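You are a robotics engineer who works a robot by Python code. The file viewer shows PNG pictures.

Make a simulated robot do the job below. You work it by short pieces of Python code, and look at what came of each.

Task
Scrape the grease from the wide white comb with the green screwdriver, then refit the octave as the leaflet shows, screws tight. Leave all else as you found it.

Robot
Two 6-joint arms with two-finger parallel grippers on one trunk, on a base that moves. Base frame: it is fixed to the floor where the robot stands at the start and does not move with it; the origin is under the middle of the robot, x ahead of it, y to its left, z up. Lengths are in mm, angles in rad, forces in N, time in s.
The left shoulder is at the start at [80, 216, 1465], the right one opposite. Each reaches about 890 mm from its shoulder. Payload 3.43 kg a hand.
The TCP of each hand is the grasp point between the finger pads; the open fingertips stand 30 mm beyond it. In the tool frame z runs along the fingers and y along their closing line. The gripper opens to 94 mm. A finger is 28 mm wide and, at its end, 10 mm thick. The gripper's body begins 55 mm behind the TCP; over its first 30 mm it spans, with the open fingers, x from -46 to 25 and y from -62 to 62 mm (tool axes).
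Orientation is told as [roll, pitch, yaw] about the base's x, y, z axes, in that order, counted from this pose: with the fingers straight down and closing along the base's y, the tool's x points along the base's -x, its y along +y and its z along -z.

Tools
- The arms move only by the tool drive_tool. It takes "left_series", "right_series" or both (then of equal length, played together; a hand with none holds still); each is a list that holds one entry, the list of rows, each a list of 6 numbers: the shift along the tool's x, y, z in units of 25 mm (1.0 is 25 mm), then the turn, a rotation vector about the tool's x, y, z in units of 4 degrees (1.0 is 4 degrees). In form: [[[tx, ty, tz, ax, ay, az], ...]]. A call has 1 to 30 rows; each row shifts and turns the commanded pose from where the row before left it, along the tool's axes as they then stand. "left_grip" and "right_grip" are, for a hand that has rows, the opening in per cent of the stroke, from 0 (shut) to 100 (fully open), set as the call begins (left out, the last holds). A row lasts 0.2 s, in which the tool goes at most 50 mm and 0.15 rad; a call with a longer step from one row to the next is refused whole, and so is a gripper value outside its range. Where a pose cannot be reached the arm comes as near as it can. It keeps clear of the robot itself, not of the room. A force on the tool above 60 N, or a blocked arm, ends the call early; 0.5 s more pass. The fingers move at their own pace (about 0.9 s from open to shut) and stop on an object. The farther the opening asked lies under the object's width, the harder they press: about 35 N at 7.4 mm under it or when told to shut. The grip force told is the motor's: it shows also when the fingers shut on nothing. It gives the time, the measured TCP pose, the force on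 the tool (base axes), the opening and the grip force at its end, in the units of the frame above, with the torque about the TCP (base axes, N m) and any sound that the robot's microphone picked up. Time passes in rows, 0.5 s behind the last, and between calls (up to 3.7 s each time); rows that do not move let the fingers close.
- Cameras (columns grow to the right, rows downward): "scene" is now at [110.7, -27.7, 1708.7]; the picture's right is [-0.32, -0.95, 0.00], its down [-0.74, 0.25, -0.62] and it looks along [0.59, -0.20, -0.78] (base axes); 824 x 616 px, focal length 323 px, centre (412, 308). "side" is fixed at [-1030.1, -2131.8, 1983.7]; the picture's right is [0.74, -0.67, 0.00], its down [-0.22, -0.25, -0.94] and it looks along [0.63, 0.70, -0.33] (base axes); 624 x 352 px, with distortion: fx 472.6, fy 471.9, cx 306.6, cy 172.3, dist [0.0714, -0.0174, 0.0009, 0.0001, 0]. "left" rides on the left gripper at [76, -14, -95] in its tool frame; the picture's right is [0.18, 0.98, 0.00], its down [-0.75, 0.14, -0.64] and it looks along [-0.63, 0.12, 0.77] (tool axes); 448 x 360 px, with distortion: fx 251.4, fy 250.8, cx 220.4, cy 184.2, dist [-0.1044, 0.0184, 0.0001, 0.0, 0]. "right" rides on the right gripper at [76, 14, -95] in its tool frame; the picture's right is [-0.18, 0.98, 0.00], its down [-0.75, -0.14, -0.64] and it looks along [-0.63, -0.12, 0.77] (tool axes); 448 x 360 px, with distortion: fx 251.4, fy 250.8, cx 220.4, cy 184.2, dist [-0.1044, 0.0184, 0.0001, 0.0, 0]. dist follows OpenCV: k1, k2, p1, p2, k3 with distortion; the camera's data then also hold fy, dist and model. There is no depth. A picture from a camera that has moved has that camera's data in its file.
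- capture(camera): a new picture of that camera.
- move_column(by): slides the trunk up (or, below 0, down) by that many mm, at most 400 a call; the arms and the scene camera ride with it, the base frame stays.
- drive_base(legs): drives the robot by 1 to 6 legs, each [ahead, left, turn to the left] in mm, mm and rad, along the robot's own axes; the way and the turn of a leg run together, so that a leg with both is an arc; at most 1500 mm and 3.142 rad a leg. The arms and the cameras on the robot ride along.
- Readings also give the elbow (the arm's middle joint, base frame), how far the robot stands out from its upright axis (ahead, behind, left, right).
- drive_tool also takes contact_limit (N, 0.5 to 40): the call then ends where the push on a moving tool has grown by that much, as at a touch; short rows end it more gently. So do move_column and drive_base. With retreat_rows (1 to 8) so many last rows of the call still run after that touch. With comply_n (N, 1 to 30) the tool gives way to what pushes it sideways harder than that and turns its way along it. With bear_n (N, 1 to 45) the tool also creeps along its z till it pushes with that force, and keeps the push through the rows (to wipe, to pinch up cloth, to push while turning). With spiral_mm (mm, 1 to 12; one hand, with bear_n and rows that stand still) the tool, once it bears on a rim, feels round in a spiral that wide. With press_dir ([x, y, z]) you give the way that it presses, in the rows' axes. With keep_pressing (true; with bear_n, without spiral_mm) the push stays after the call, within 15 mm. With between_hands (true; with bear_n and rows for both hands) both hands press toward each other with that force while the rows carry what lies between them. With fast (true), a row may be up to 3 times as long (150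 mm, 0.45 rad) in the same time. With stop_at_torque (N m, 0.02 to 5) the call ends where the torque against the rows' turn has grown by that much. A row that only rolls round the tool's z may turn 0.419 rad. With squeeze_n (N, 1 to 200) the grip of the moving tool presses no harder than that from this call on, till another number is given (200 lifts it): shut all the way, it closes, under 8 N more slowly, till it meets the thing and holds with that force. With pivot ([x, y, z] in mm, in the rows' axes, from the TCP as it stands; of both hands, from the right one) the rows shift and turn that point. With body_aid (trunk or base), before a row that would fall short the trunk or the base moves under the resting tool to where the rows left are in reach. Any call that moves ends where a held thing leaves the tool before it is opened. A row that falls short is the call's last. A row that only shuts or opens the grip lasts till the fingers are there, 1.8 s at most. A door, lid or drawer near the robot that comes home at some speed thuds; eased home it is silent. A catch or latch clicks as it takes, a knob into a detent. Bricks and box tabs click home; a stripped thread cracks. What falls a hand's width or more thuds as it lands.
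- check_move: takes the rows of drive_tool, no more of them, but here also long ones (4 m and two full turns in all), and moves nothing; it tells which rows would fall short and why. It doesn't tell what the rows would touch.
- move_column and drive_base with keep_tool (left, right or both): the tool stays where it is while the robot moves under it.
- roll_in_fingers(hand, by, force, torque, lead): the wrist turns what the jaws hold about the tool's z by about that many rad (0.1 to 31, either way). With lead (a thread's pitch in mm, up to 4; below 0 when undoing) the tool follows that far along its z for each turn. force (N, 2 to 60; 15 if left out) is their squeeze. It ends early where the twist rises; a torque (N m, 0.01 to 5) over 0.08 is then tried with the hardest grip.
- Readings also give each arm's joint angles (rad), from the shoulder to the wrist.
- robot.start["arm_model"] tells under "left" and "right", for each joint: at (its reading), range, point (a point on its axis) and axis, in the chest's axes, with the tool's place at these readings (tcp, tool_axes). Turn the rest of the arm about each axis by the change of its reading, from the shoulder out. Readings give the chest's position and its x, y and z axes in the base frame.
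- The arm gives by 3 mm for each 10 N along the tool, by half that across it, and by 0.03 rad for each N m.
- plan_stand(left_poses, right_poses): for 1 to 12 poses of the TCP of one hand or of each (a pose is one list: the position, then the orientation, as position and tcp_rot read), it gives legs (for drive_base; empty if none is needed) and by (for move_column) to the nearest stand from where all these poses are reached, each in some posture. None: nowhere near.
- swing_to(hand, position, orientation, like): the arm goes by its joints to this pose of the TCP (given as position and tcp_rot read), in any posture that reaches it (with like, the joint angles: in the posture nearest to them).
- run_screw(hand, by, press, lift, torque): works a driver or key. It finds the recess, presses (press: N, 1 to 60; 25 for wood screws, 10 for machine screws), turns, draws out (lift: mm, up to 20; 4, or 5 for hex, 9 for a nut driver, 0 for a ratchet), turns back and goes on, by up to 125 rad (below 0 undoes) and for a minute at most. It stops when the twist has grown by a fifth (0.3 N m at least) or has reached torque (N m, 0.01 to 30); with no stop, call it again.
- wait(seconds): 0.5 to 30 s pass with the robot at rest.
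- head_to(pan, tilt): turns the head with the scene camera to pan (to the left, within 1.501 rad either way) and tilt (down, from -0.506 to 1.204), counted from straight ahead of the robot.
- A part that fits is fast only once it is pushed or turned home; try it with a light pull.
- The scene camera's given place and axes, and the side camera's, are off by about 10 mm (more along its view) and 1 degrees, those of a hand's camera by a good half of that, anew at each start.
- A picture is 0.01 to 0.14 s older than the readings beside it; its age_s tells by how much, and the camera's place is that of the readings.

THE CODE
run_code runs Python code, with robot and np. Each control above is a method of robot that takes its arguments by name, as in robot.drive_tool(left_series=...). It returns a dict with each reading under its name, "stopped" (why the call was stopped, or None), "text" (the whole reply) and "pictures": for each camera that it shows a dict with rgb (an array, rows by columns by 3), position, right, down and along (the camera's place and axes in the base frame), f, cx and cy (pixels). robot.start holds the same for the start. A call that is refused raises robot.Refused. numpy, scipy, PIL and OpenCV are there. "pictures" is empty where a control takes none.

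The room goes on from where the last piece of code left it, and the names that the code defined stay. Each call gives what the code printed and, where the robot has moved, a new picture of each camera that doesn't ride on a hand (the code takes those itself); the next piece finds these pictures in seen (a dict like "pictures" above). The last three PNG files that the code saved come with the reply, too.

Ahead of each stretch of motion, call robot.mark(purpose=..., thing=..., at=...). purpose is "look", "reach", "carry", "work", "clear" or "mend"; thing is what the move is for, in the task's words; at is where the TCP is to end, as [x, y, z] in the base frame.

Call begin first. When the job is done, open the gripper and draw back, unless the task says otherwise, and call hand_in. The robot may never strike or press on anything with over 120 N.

Request:
begin()

```text
The code runs in /workdir/runs/start0.
clock: 0.0
left_position: [527.6, -60.6, 1040.2]
left_tcp_rot: [-0.001, 0.0, 0.0]
left_wrist_force: [0.5, -0.3, -0.1]
left_moment: [-0.02, 0.0, 0.01]
left_finger_gap: 94.4
left_grasp_force: 0.0
left_joint angles: [-0.552, 0.529, 0.0, 1.391, 0.0, -1.922, 0.552]
left_elbow: [262.8, 104.3, 1171.6]
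right_position: [393.4, -496.3, 1009.4]
right_tcp_rot: [0.0, 0.001, -0.001]
right_wrist_force: [-0.6, 0.0, 0.1]
right_moment: [0.01, 0.01, 0.01]
right_finger_gap: 93.9
right_grasp_force: 0.0
right_joint angles: [0.731, 0.222, 0.0, 1.768, 0.0, -1.99, -0.731]
right_elbow: [165.3, -292.2, 1117.0]
trunk travel left (down, up): [-796.0, 44.0]
robot x, y, heading: [2.5, -1.0, -0.001]
stands out: [580.0, 332.0, 312.0, 559.0]
chest position: [-0.3, -0.7, 1463.8]
chest axes: [[1.0, 0.0, -0.0002], [0.0, 1.0, 0.0001], [0.0002, -0.0001, 1.0]]
head pan, tilt: [-0.33, 0.899]
at 0 s; pictures: scene, side
```

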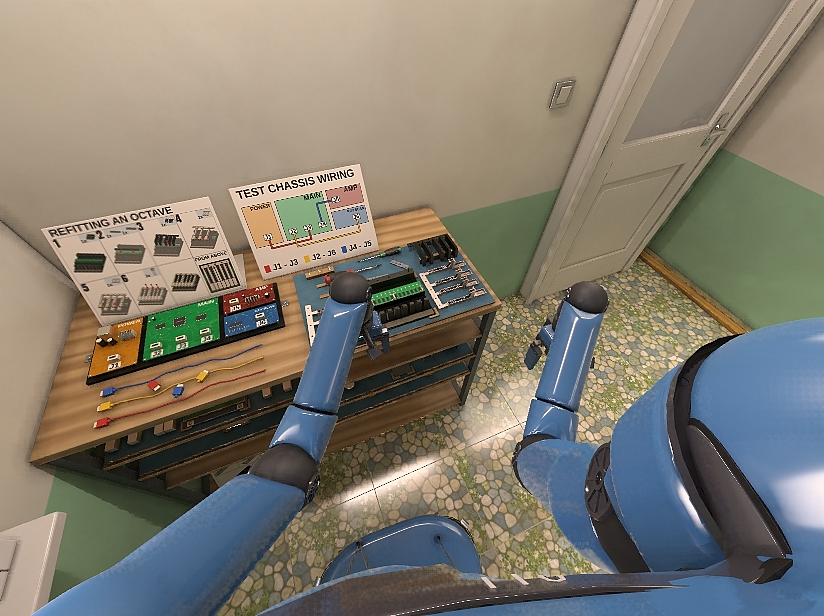

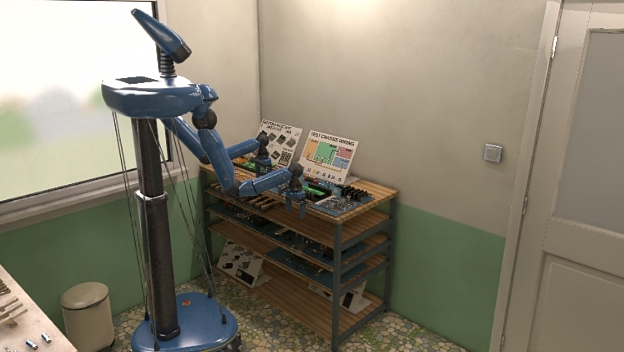

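```python
from PIL import Image
import cv2, json
print(robot.start.keys())
print(json.dumps(robot.start['arm_model'],default=str)[:3000])
def save(rgb,name,box=None,s=1):
    im=Image.fromarray(np.asarray(rgb).astype(np.uint8))
    if box: im=im.crop(box)
    if s!=1: im=im.resize((int(im.width*s),int(im.height*s)),Image.LANCZOS)
    im.save(name)
S=robot.start['pictures']['scene']
print({k:v for k,v in S.items() if k!='rgb'})
save(S['rgb'],'a.png',(30,150,290,340),5)
save(S['rgb'],'b.png',(280,200,520,380),5)
r=robot.capture(camera='left')
L=r['pictures']['left']
print({k:v for k,v in L.items() if k!='rgb'})
save(L['rgb'],'c.png',None,2.5)
```

```text
dict_keys(['stopped', 'text', 'clock', 'left_position', 'left_tcp_rot', 'left_wrist_force', 'left_moment', 'left_finger_gap', 'left_grasp_force', 'left_joint angles', 'left_elbow', 'right_position', 'right_tcp_rot', 'right_wrist_force', 'right_moment', 'right_finger_gap', 'right_grasp_force', 'right_joint angles', 'right_elbow', 'trunk travel left (down, up)', 'robot x, y, heading', 'stands out', 'chest position', 'chest axes', 'head pan, tilt', 'pictures', 'arm_model'])
{"left": {"at": [-0.55222, 0.52953, 0.0, 1.3919, -0.00017, -1.92143, 0.55152], "range": [[-1.8675, 1.8675], [-1.15192, 2.16421], [0.0, 0.0], [0.03491, 2.56563], [-2.86234, 2.86234], [-2.00713, 2.00713], [-3.00197, 3.00197]], "point": [[79.7, 215.8, 102.1], [79.7, 215.8, 0.2], [126.5, 187.0, -93.6], [262.8, 103.0, -293.8], [354.9, 46.2, -293.7], [527.5, -60.2, -219.5], [527.5, -60.2, -289.5]], "axis": [[-0.0002, 0.0001, 1.0], [-0.5246, -0.8513, 0.0], [0.0, 0.0, 0.0], [-0.5246, -0.8513, 0.0], [-0.7994, 0.4927, -0.3437], [-0.5246, -0.8514, -0.0002], [-0.0003, -0.0001, 1.0]], "slides": [false, false, false, false, false, false, false], "tcp": [527.6, -60.1, -424.5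], "tool_axes": [[-1.0, 0.0006, -0.0003], [0.0006, 1.0, 0.0001], [0.0003, 0.0001, -1.0]]}, "right": {"at": [0.73077, 0.22201, 0.0, 1.76749, 0.0, -1.9895, -0.73077], "range": [[-1.8675, 1.8675], [-1.15192, 2.16421], [0.0, 0.0], [0.03491, 2.56563], [-2.86234, 2.86234], [-2.00713, 2.00713], [-3.00197, 3.00197]], "point": [[79.7, -215.4, 102.1], [79.7, -215.5, 0.3], [97.5, -231.4, -105.8], [166.1, -292.8, -345.1], [246.4, -364.8, -337.6], [393.3, -496.5, -249.8], [393.3, -496.5, -319.8]], "axis": [[0.0002, -0.0001, -1.0], [-0.6674, -0.7447, -0.0001], [0.0, 0.0, 0.0], [-0.6674, -0.7447, -0.0001], [0.6803, -0.6097, 0.4067], [-0.6674, -0.7447, 0.0], [0.0002, -0.0001, -1.0]], "slides": [false, false, false, false, false, false, false], "tcp": [393.3, -496.5, -454.8], "tool_axes": [[-1.0, 0.0, -0.0002], [0.0, 1.0, -0.0001], [0.0002, -0.0001, -1.0]]}}
{'position': array([ 110.7,  -27.7, 1708.7]), 'right': array([-0.3239, -0.9461,  0.    ]), 'down': array([-0.7409,  0.2537, -0.6218]), 'along': array([ 0.5883, -0.2014, -0.7832]), 'f': 322.6, 'cx': 412.0, 'cy': 308.0, 'age_s': 0.021}
{'position': array([ 450.7,  -75.2, 1135. ]), 'right': array([-0.1837,  0.983 ,  0.001 ]), 'down': array([0.7542, 0.1402, 0.6415]), 'along': array([ 0.6305,  0.1186, -0.7671]), 'f': 251.4, 'cx': 220.4, 'cy': 184.2, 'fy': 250.8, 'dist': array([-1.044e-01,  1.840e-02,  1.000e-04,  0.000e+00,  0.000e+00]), 'model': 'radial', 'age_s': 0.041}
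at 0 s; pictures: a.png, b.png, c.png
```

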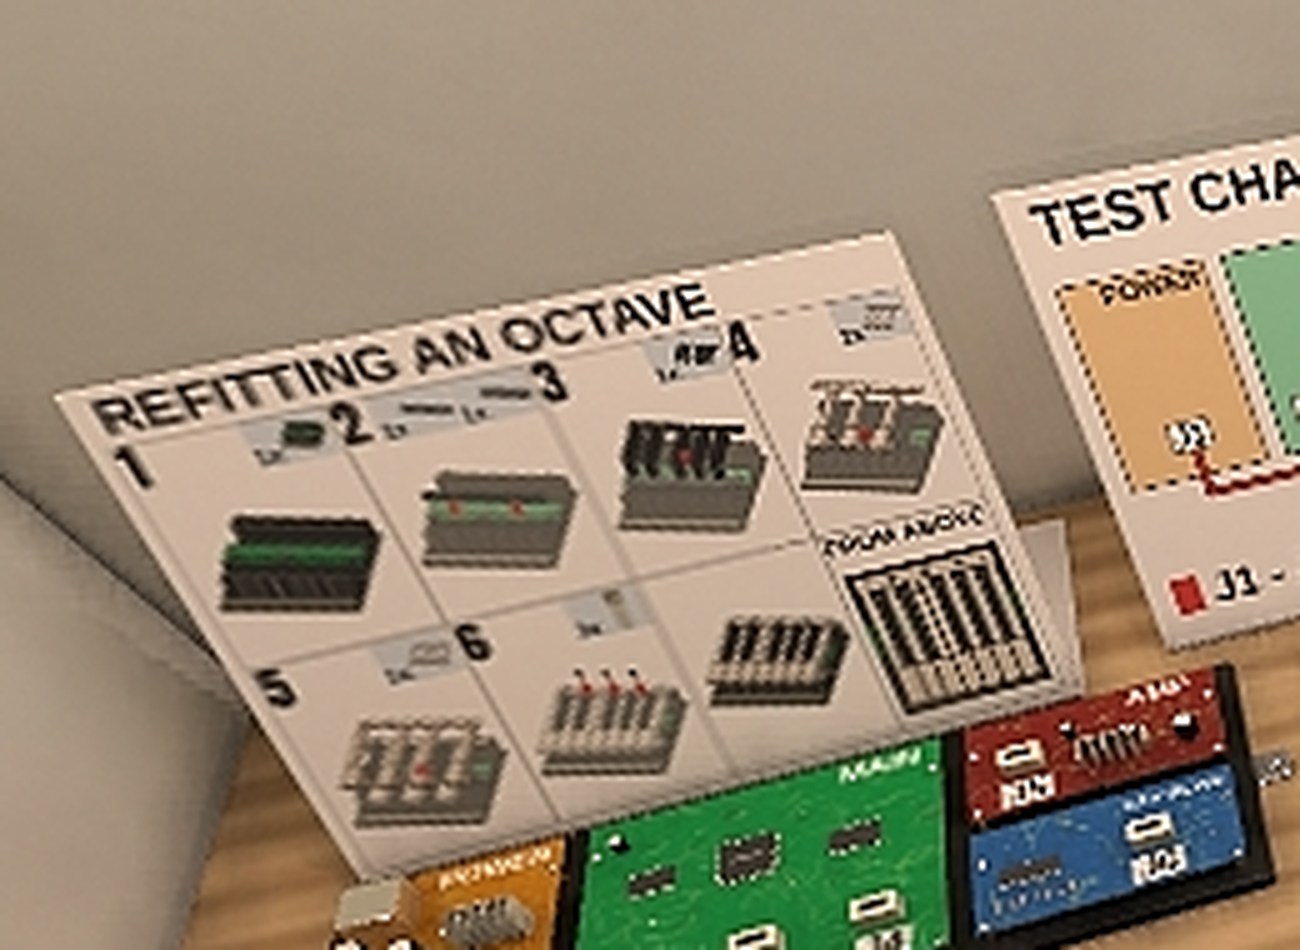

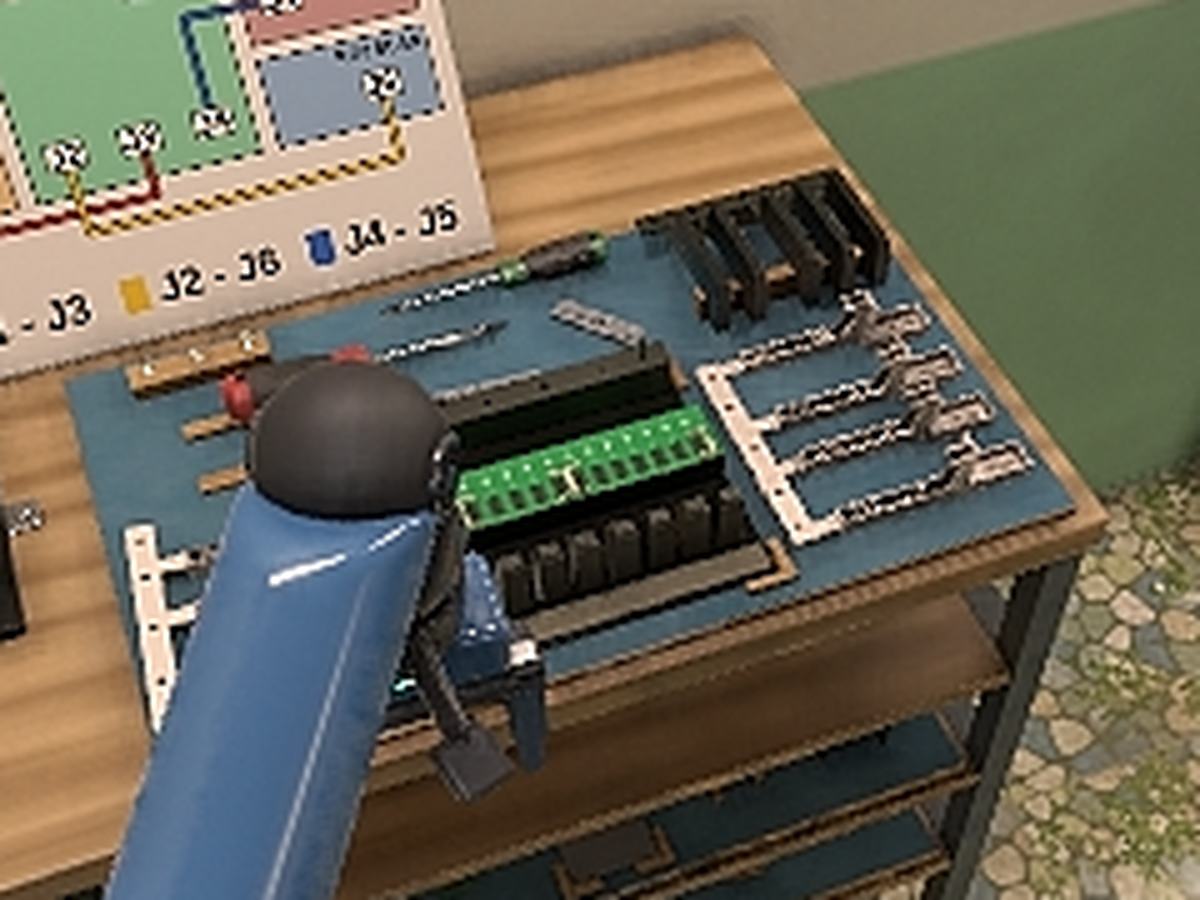

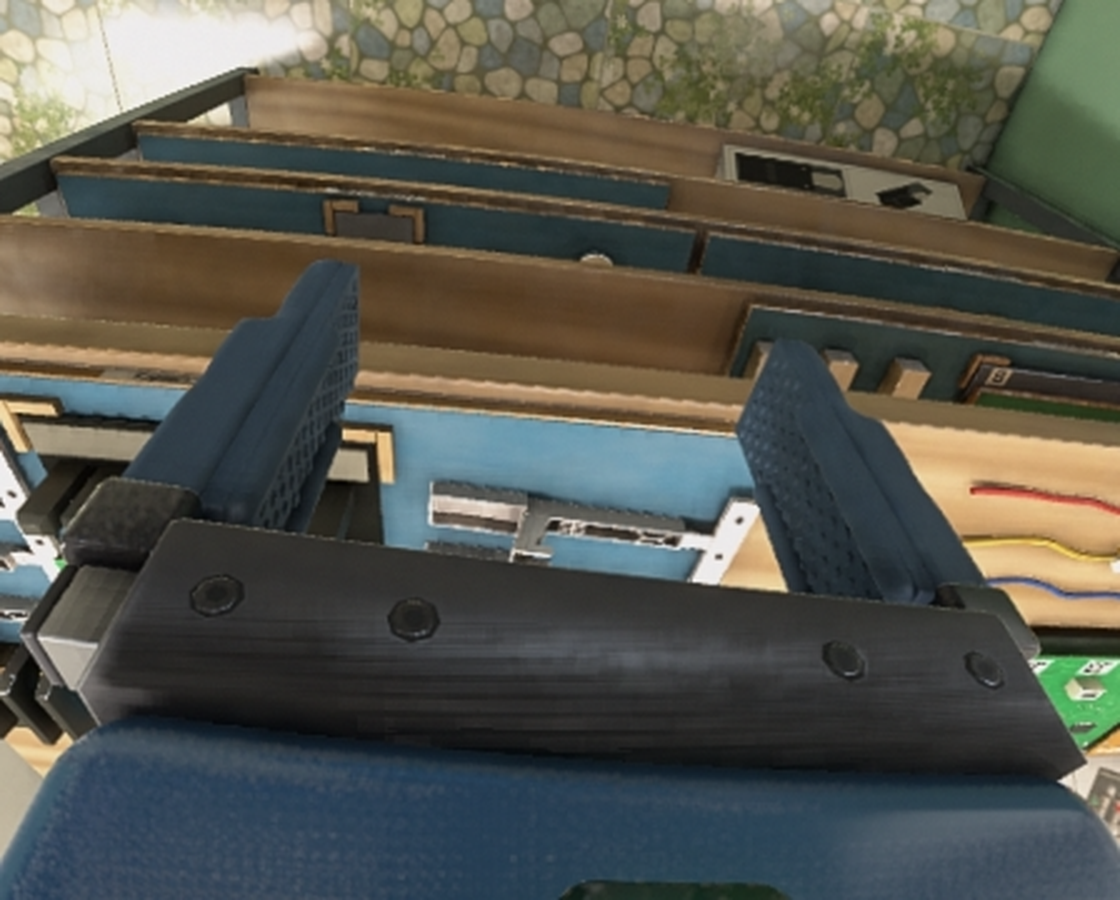

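```python
r=robot.capture(camera='right')
R=r['pictures']['right']
save(R['rgb'],'c.png',None,2.5)
Sd=robot.start['pictures']['side']
print({k:v for k,v in Sd.items() if k!='rgb'})
save(Sd['rgb'],'a.png',(190,100,420,340),5)
save(S['rgb'],'b.png',(0,140,540,540),2.6)
print(r['text'])
```

```text
{'position': array([-1030.1, -2131.8,  1983.7]), 'right': array([ 0.7407, -0.6719,  0.    ]), 'down': array([-0.2235, -0.2463, -0.9431]), 'along': array([ 0.6336,  0.6985, -0.3326]), 'f': 472.6, 'cx': 306.6, 'cy': 172.3, 'fy': 471.9, 'dist': array([ 0.0714, -0.0174,  0.0009,  0.0001,  0.    ]), 'model': 'radial', 'age_s': 0.107}
taken
at 0 s; pictures: c.png, a.png, b.png
```

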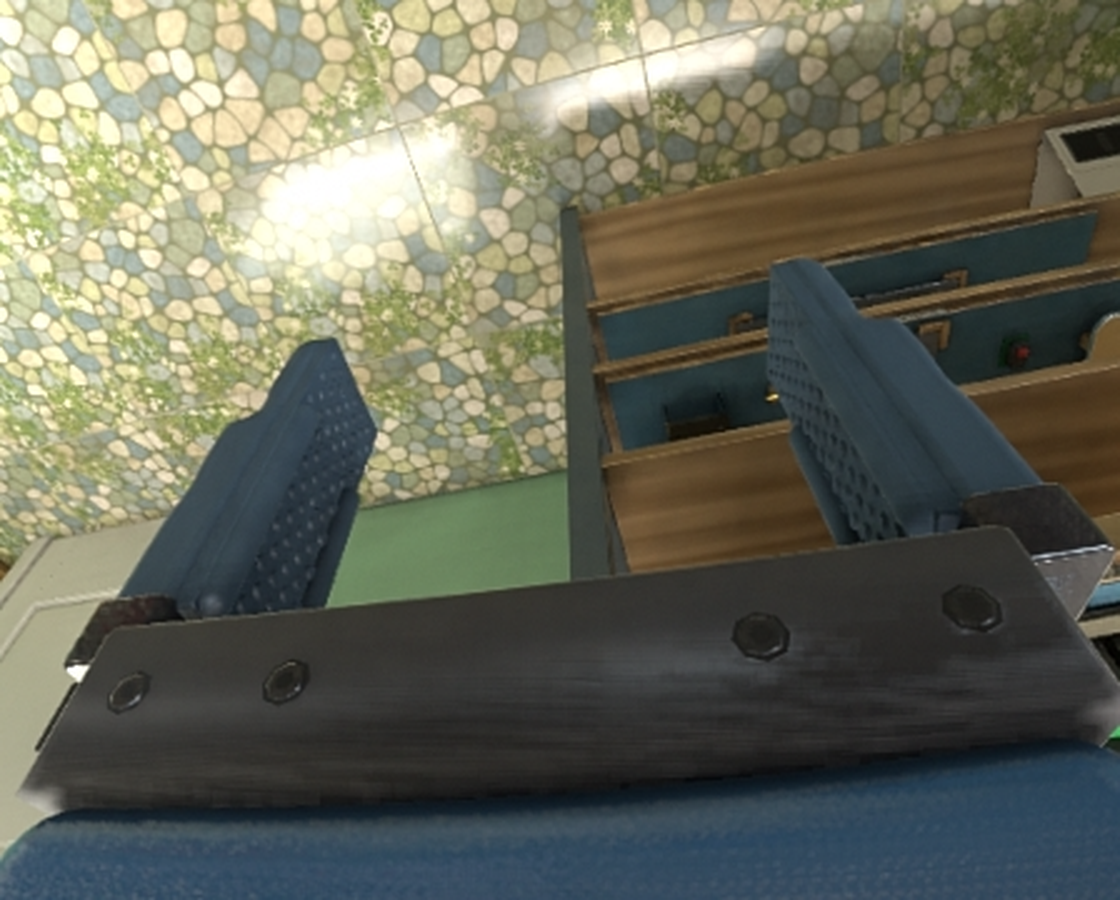

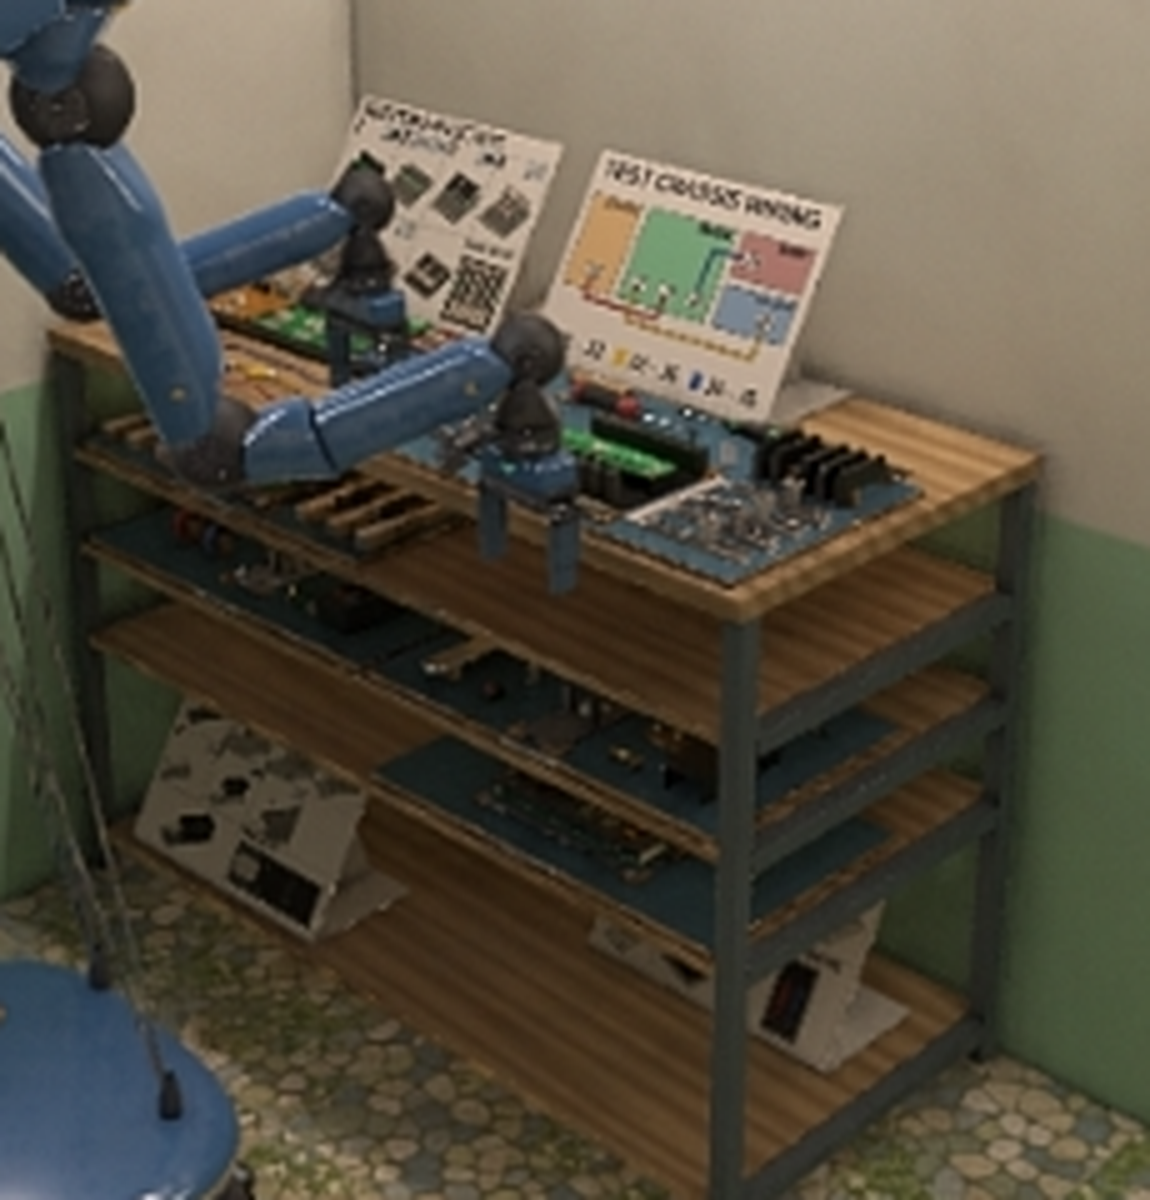

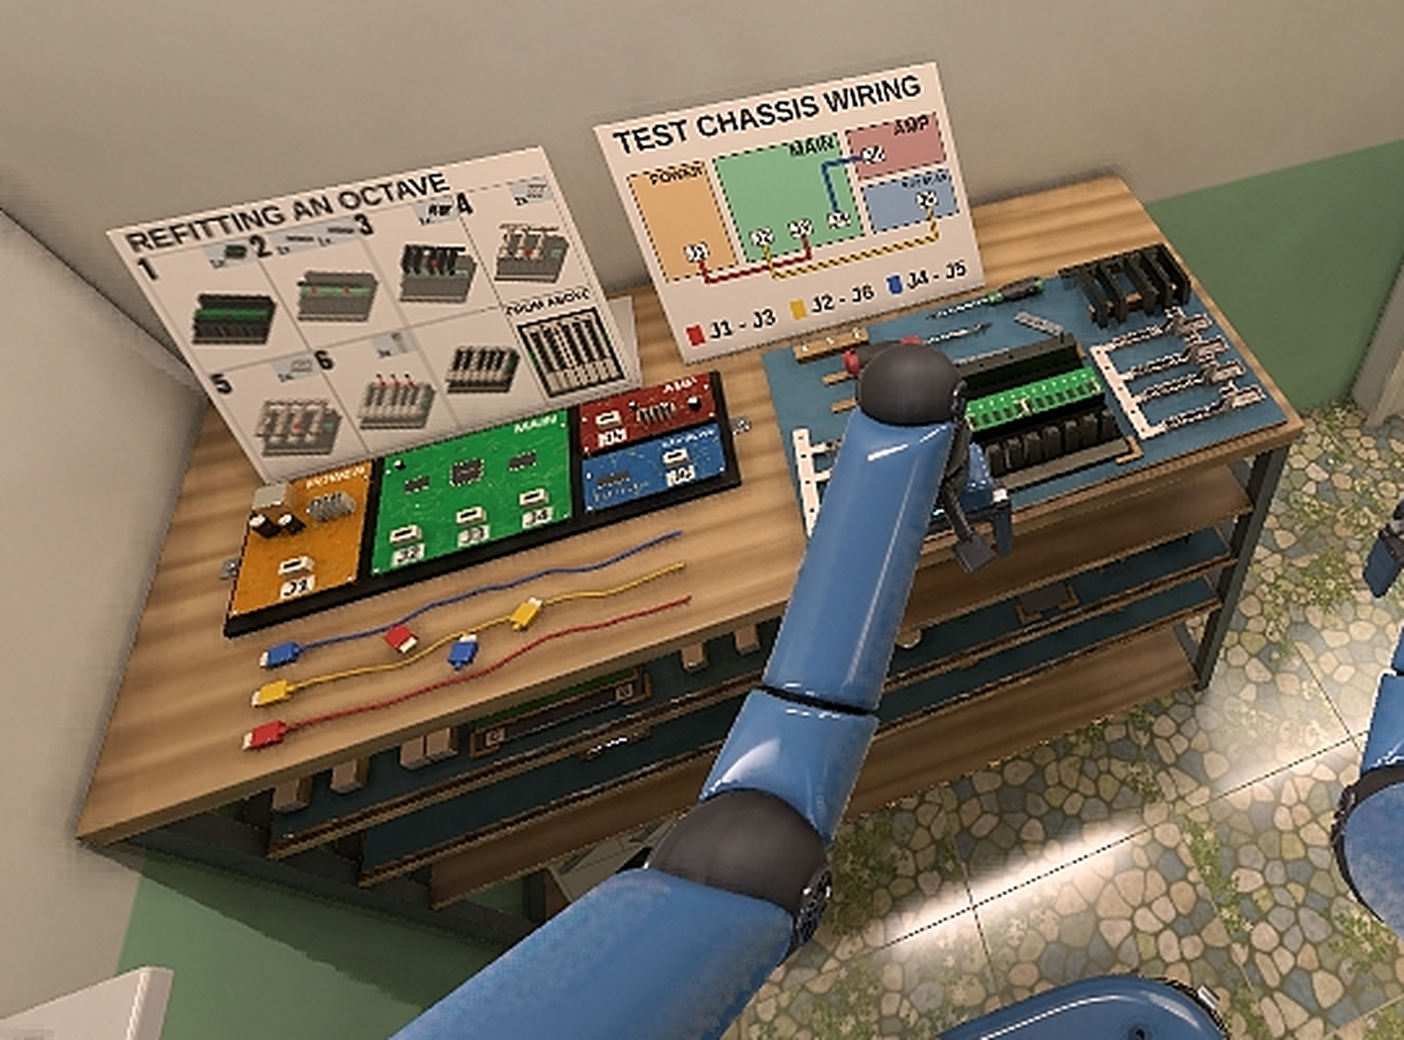

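```python
from scipy.spatial.transform import Rotation as Rot
def camK(c):
    return np.array([[c['f'],0,c['cx']],[0,c.get('fy',c['f']),c['cy']],[0,0,1.]])
def camR(c): return np.array([c['right'],c['down'],c['along']],float).T
def ray(c,u,v):
    d=np.array(c.get('dist',np.zeros(5)),float)
    p=cv2.undistortPointsIter(np.array([[[u,v]]],float),camK(c),d,None,None,(cv2.TERM_CRITERIA_COUNT|cv2.TERM_CRITERIA_EPS,50,1e-9))[0,0]
    w=camR(c)@np.array([p[0],p[1],1.]); return np.array(c['position'],float),w/np.linalg.norm(w)
def onz(c,u,v,z):
    o,w=ray(c,u,v); return o+w*(z-o[2])/w[2]
def proj(c,P):
    P=np.atleast_2d(np.array(P,float)); q=(P-np.array(c['position']))@camR(c)
    d=np.array(c.get('dist',np.zeros(5)),float)
    return cv2.projectPoints(q,np.zeros(3),np.zeros(3),camK(c),d)[0][:,0,:]
def tri(*obs):
    A=np.zeros((3,3));b=np.zeros(3);rs=[]
    for c,u,v in obs:
        o,w=ray(c,u,v);M=np.eye(3)-np.outer(w,w);A+=M;b+=M@o;rs.append((o,M))
    P=np.linalg.solve(A,b); return P,[round(float(np.linalg.norm(M@(P-o))),1) for o,M in rs]
np.set_printoptions(precision=2,suppress=True,linewidth=150)
print(tri((S,501,303.5),(Sd,337.6,219.6)))
print(tri((S,430,206),(Sd,399,191.2)))
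print(tri((S,30,461),(Sd,200,166.4)))
print('leaflet TL',tri((S,41,228.5),(Sd,263,119)))
print('leaflet TR',tri((S,208,196.5),(Sd,302.6,128.6)))
print('wiring TL',tri((S,228.5,188.5),(Sd,311,130)))
print('wiring TR',tri((S,359.5,164),(Sd,358.6,141)))
print('wiring BR',tri((S,379,250),(Sd,343.6,184)))
```

```text
(array([ 652.44, -522.14,  890.85]), [3.5, 3.5])
(array([1229.35, -492.64,  894.61]), [1.3, 1.3])
(array([572.19, 759.9 , 894.8 ]), [7.5, 7.5])
leaflet TL (array([1061.  ,  657.96, 1183.89]), [1.1, 1.1])
leaflet TR (array([1104.16,  264.3 , 1173.31]), [2.4, 2.4])
wiring TL (array([1133.91,  209.25, 1169.69]), [1.2, 1.2])
wiring TR (array([1164.03, -202.15, 1166.3 ]), [5.1, 5.1])
wiring BR (array([1022.31, -210.27,  909.2 ]), [8.9, 8.9])
at 0 s; pictures: none, as the robot has not moved
```

```python
def rect(c,x0,x1,y0,y1,z,s=2,name=None,grid=50,yaw=0,org=(0,0)):
    # picture: up=+x, left=+y
    xs=np.arange(x1,x0,-1/s);ys=np.arange(y1,y0,-1/s)
    X,Y=np.meshgrid(xs,ys,indexing='ij')
    cs,sn=np.cos(yaw),np.sin(yaw)
    P=np.stack([org[0]+cs*X.ravel()-sn*Y.ravel(),org[1]+sn*X.ravel()+cs*Y.ravel(),np.full(X.size,z)],1)
    q=(P-np.array(c['position']))@camR(c)
    xn=q[:,0]/q[:,2];yn=q[:,1]/q[:,2]
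    d=np.array(c.get('dist',np.zeros(5)),float);r2=xn**2+yn**2
    k=1+d[0]*r2+d[1]*r2**2+d[4]*r2**3
    u=c['f']*(xn*k+2*d[2]*xn*yn+d[3]*(r2+2*xn**2))+c['cx'];v=c.get('fy',c['f'])*(yn*k+d[2]*(r2+2*yn**2)+2*d[3]*xn*yn)+c['cy']
    u[q[:,2]<=0]=-100
    im=cv2.remap(np.asarray(c['rgb']).astype(np.uint8),u.reshape(X.shape).astype(np.float32),v.reshape(X.shape).astype(np.float32),cv2.INTER_CUBIC)
    im=np.ascontiguousarray(im)
    if grid:
        for x in np.arange(np.ceil(x0/grid)*grid,x1,grid):
            r=int(round((x1-x)*s)); cv2.line(im,(0,r),(12,r),(255,255,0),1); cv2.putText(im,str(int(x)),(14,r+4),0,0.4,(255,255,0),1)
            for y in np.arange(np.ceil(y0/grid)*grid,y1,grid):
                cv2.circle(im,(int(round((y1-y)*s)),r),1,(255,255,0),-1)
        for y in np.arange(np.ceil(y0/grid)*grid,y1,grid):
            cc=int(round((y1-y)*s)); cv2.line(im,(cc,0),(cc,12),(255,255,0),1); cv2.putText(im,str(int(y)),(cc-12,24),0,0.4,(255,255,0),1)
    if name: Image.fromarray(im).save(name)
    return im
rect(S,580,1100,-550,200,892,1.8,'a.png')
print(robot.start['text'])
```

```text
clock: 0.0
left_position: [527.6, -60.6, 1040.2]
left_tcp_rot: [-0.001, 0.0, 0.0]
left_wrist_force: [0.5, -0.3, -0.1]
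left_moment: [-0.02, 0.0, 0.01]
left_finger_gap: 94.4
left_grasp_force: 0.0
left_joint angles: [-0.552, 0.529, 0.0, 1.391, 0.0, -1.922, 0.552]
left_elbow: [262.8, 104.3, 1171.6]
right_position: [393.4, -496.3, 1009.4]
right_tcp_rot: [0.0, 0.001, -0.001]
right_wrist_force: [-0.6, 0.0, 0.1]
right_moment: [0.01, 0.01, 0.01]
right_finger_gap: 93.9
right_grasp_force: 0.0
right_joint angles: [0.731, 0.222, 0.0, 1.768, 0.0, -1.99, -0.731]
right_elbow: [165.3, -292.2, 1117.0]
trunk travel left (down, up): [-796.0, 44.0]
robot x, y, heading: [2.5, -1.0, -0.001]
stands out: [580.0, 332.0, 312.0, 559.0]
chest position: [-0.3, -0.7, 1463.8]
chest axes: [[1.0, 0.0, -0.0002], [0.0, 1.0, 0.0001], [0.0002, -0.0001, 1.0]]
head pan, tilt: [-0.33, 0.899]
at 0 s; pictures: a.png
```

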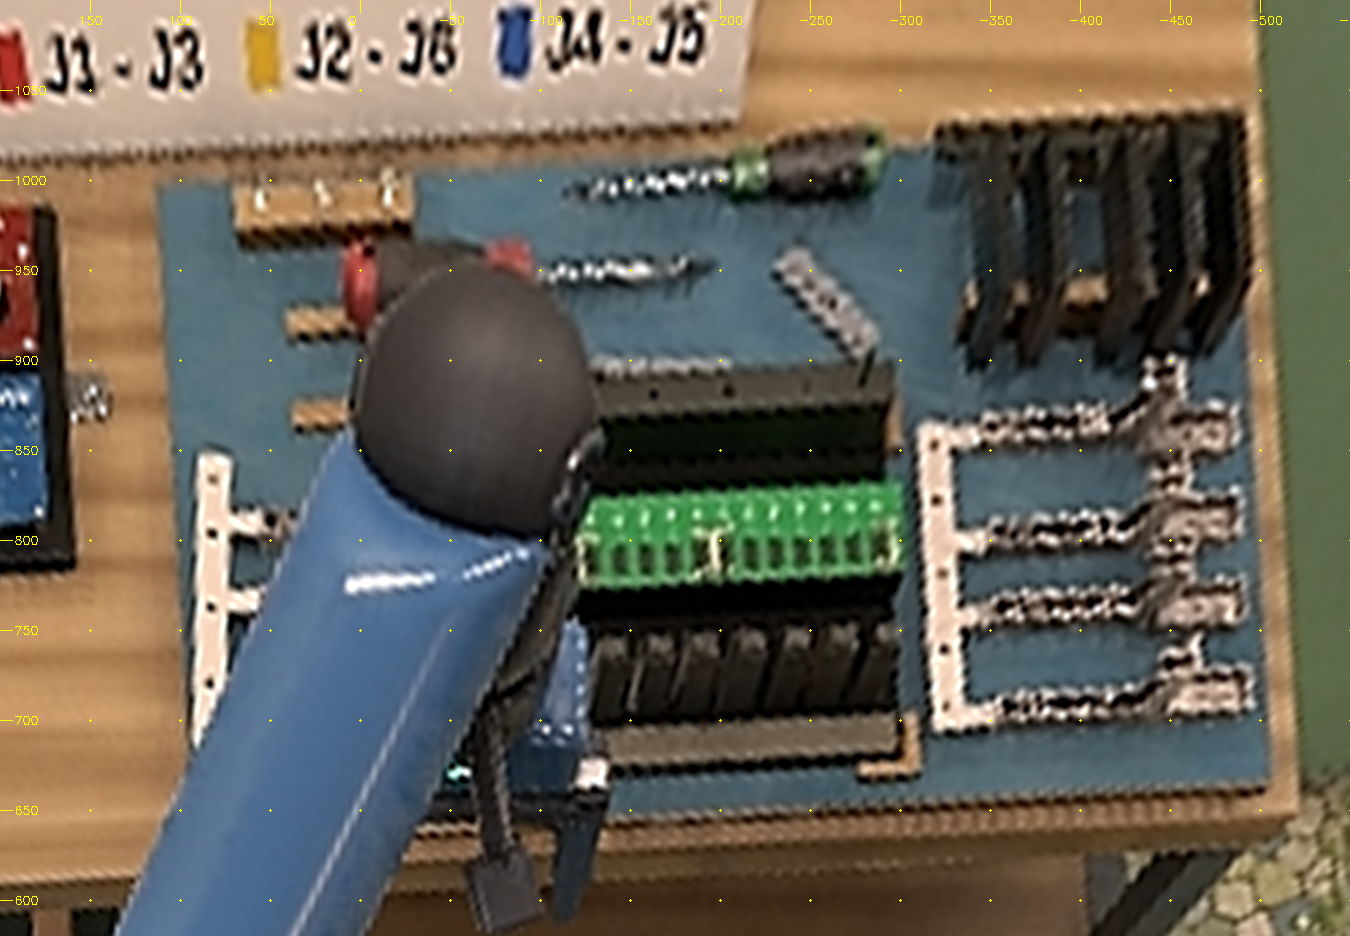

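```python
print(tri((S,358,545),(Sd,210,297)),tri((S,438,533),(Sd,224,323)))
for uv in [(400,522),(430,515),(455,518),(470,535),(478,560),(350,545),(322,575)]:
    print(uv,onz(S,*uv,250),onz(S,*uv,150))
AM=robot.start['arm_model']
R0=np.diag([-1.,1,-1])
def rpy2R(rpy): return Rot.from_euler('xyz',rpy).as_matrix()@R0
def R2rpy(R): return Rot.from_matrix(R@R0.T).as_euler('xyz')
def fk(hand,q,full=False):
    m=AM[hand];Rr=np.eye(3);t=np.zeros(3);pts=[]
    for i in range(7):
        p=np.array(m['point'][i]);a=np.array(m['axis'][i],float)
        pts.append(Rr@p+t)
        if np.linalg.norm(a)<0.5: continue
        Ri=Rot.from_rotvec(a/np.linalg.norm(a)*(q[i]-m['at'][i])).as_matrix()
        t=t+Rr@(p-Ri@p);Rr=Rr@Ri
    P=Rr@np.array(m['tcp'])+t;A=Rr@np.array(m['tool_axes']).T
    return (P,A,pts) if full else (P,A)
print(fk('left',AM['left']['at']))
print(fk('left',[0]*7,True));print(fk('right',[0]*7,True))
```

```text
(array([223.39, 138.59, 274.44]), [1.0, 1.0]) (array([ 155.34, -141.55,  276.83]), [10.0, 10.0])
(400, 522) [243.51 -25.15 250.  ] [252.62 -24.98 150.  ]
(430, 515) [ 227.7  -140.48  250.  ] [ 235.72 -148.21  150.  ]
(455, 518) [ 187.85 -227.06  250.  ] [ 193.14 -240.73  150.  ]
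(470, 535) [ 121.13 -258.3   250.  ] [ 121.84 -274.11  150.  ]
(478, 560) [  45.49 -253.91  250.  ] [  41.02 -269.42  150.  ]
(350, 545) [235.68 168.53 250.  ] [244.25 181.98 150.  ]
(322, 575) [184.27 278.6  250.  ] [189.31 299.6  150.  ]
(array([ 527.6,  -60.1, -424.5]), array([[-1.,  0.,  0.],
       [ 0.,  1.,  0.],
       [-0.,  0., -1.]]))
(array([  79.82,  215.71, -884.73]), array([[-1., -0.,  0.],
       [-0.,  1., -0.],
       [-0., -0., -1.]]), [array([ 79.7, 215.8, 102.1]), array([ 79.7 , 215.79,   0.2 ]), array([  79.74,  215.81, -108.51]), array([ 116.79,  215.77, -362.17]), array([  79.71,  215.72, -463.82]), array([  79.74,  215.66, -679.73]), array([  79.74,  215.64, -749.73])])
(array([  79.79, -215.5 , -884.68]), array([[-1., -0.,  0.],
       [-0.,  1.,  0.],
       [-0.,  0., -1.]]), [array([  79.7, -215.4,  102.1]), array([  79.77, -215.49,    0.3 ]), array([  79.68, -215.47, -108.45]), array([ 116.79, -215.45, -362.15]), array([  79.79, -215.48, -463.73]), array([  79.79, -215.52, -679.68]), array([  79.79, -215.52, -749.68])])
at 0 s; pictures: none, as the robot has not moved
```

```python
ST=dict(robot.start)
def upd(r,show=True):
    for k,v in r.items():
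        if k not in('pictures',): ST[k]=v
    if show: print(r['text'])
    return r
robot.mark(purpose='reach',thing='the octave parts on the mat',at=[805,-240,1040])
r=upd(robot.drive_base(legs=[[262,-218,0.062]]))
```

```text
clock: 3.2
left_position: [797.8, -236.8, 1039.6]
left_tcp_rot: [-0.002, -0.001, 0.062]
left_wrist_force: [-0.3, 0.6, 0.2]
left_moment: [0.0, -0.03, 0.02]
left_finger_gap: 94.4
left_grasp_force: 0.0
left_joint angles: [-0.552, 0.531, 0.0, 1.389, 0.0, -1.92, 0.552]
left_elbow: [521.3, -94.6, 1172.5]
right_position: [691.4, -681.5, 1009.8]
right_tcp_rot: [0.0, -0.001, 0.064]
right_wrist_force: [-0.7, 0.4, -0.3]
right_moment: [0.03, -0.02, -0.02]
right_finger_gap: 93.9
right_grasp_force: 0.2
right_joint angles: [0.731, 0.222, 0.0, 1.768, 0.0, -1.99, -0.731]
right_elbow: [449.6, -494.9, 1116.9]
trunk travel left (down, up): [-796.0, 44.0]
robot x, y, heading: [262.1, -212.0, 0.064]
stands out: [580.0, 347.0, 334.0, 558.0]
chest position: [266.4, -208.8, 1464.5]
chest axes: [[0.9979, 0.0644, 0.0008], [-0.0644, 0.9979, -0.0006], [-0.0008, 0.0006, 1.0]]
head pan, tilt: [-0.33, 0.899]
at 3 s; pictures: scene, side
```

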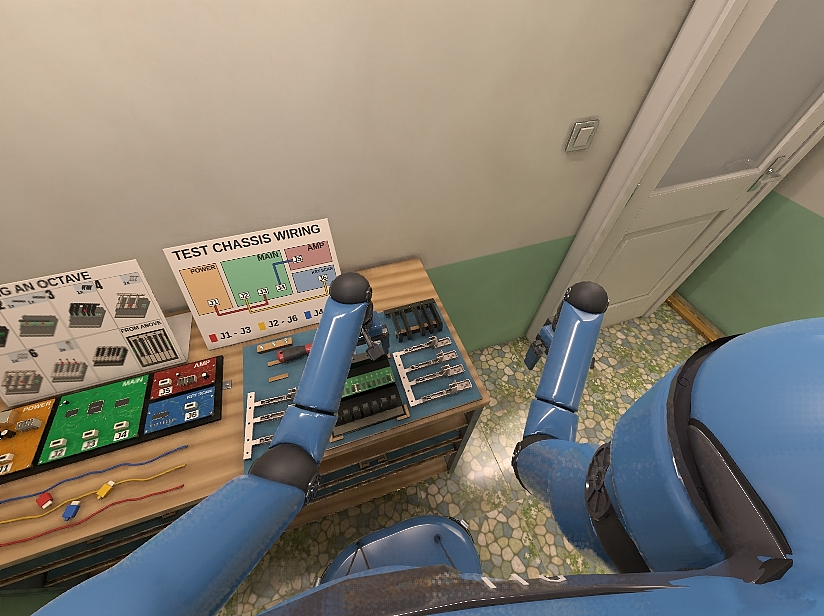

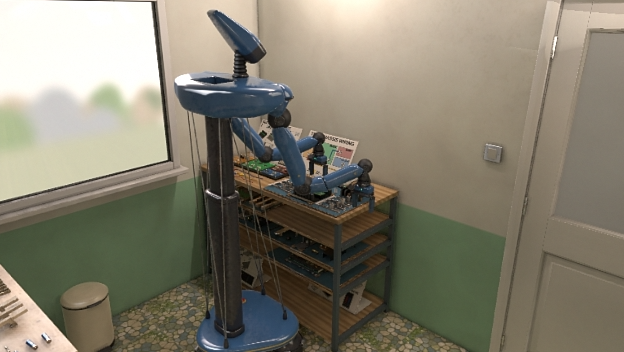

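```python
PICS={}
def cap(cam,key=None,n=1):
    c=robot.capture(camera=cam)['pictures'][cam]
    c=dict(c)
    if n>1:
        acc=np.asarray(c['rgb']).astype(float)
        for i in range(n-1): acc+=np.asarray(robot.capture(camera=cam)['pictures'][cam]['rgb']).astype(float)
        c['rgb']=np.clip(acc/n+0.5,0,255).astype(np.uint8)
    if cam in('left','right'):
        c['tcp']=np.array(ST[cam+'_position'],float);c['rot']=np.array(ST[cam+'_tcp_rot'],float)
    if key: PICS[key]=c
    return c
S1=cap('scene','S1',3);L1=cap('left','L1',3)
save(np.rot90(L1['rgb'],2),'a.png',None,3)
save(S1['rgb'],'b.png',(230,280,500,480),5)
save(S1['rgb'],'c.png',(0,250,200,410),6)
```

```text
at 3 s; pictures: a.png, b.png, c.png
```

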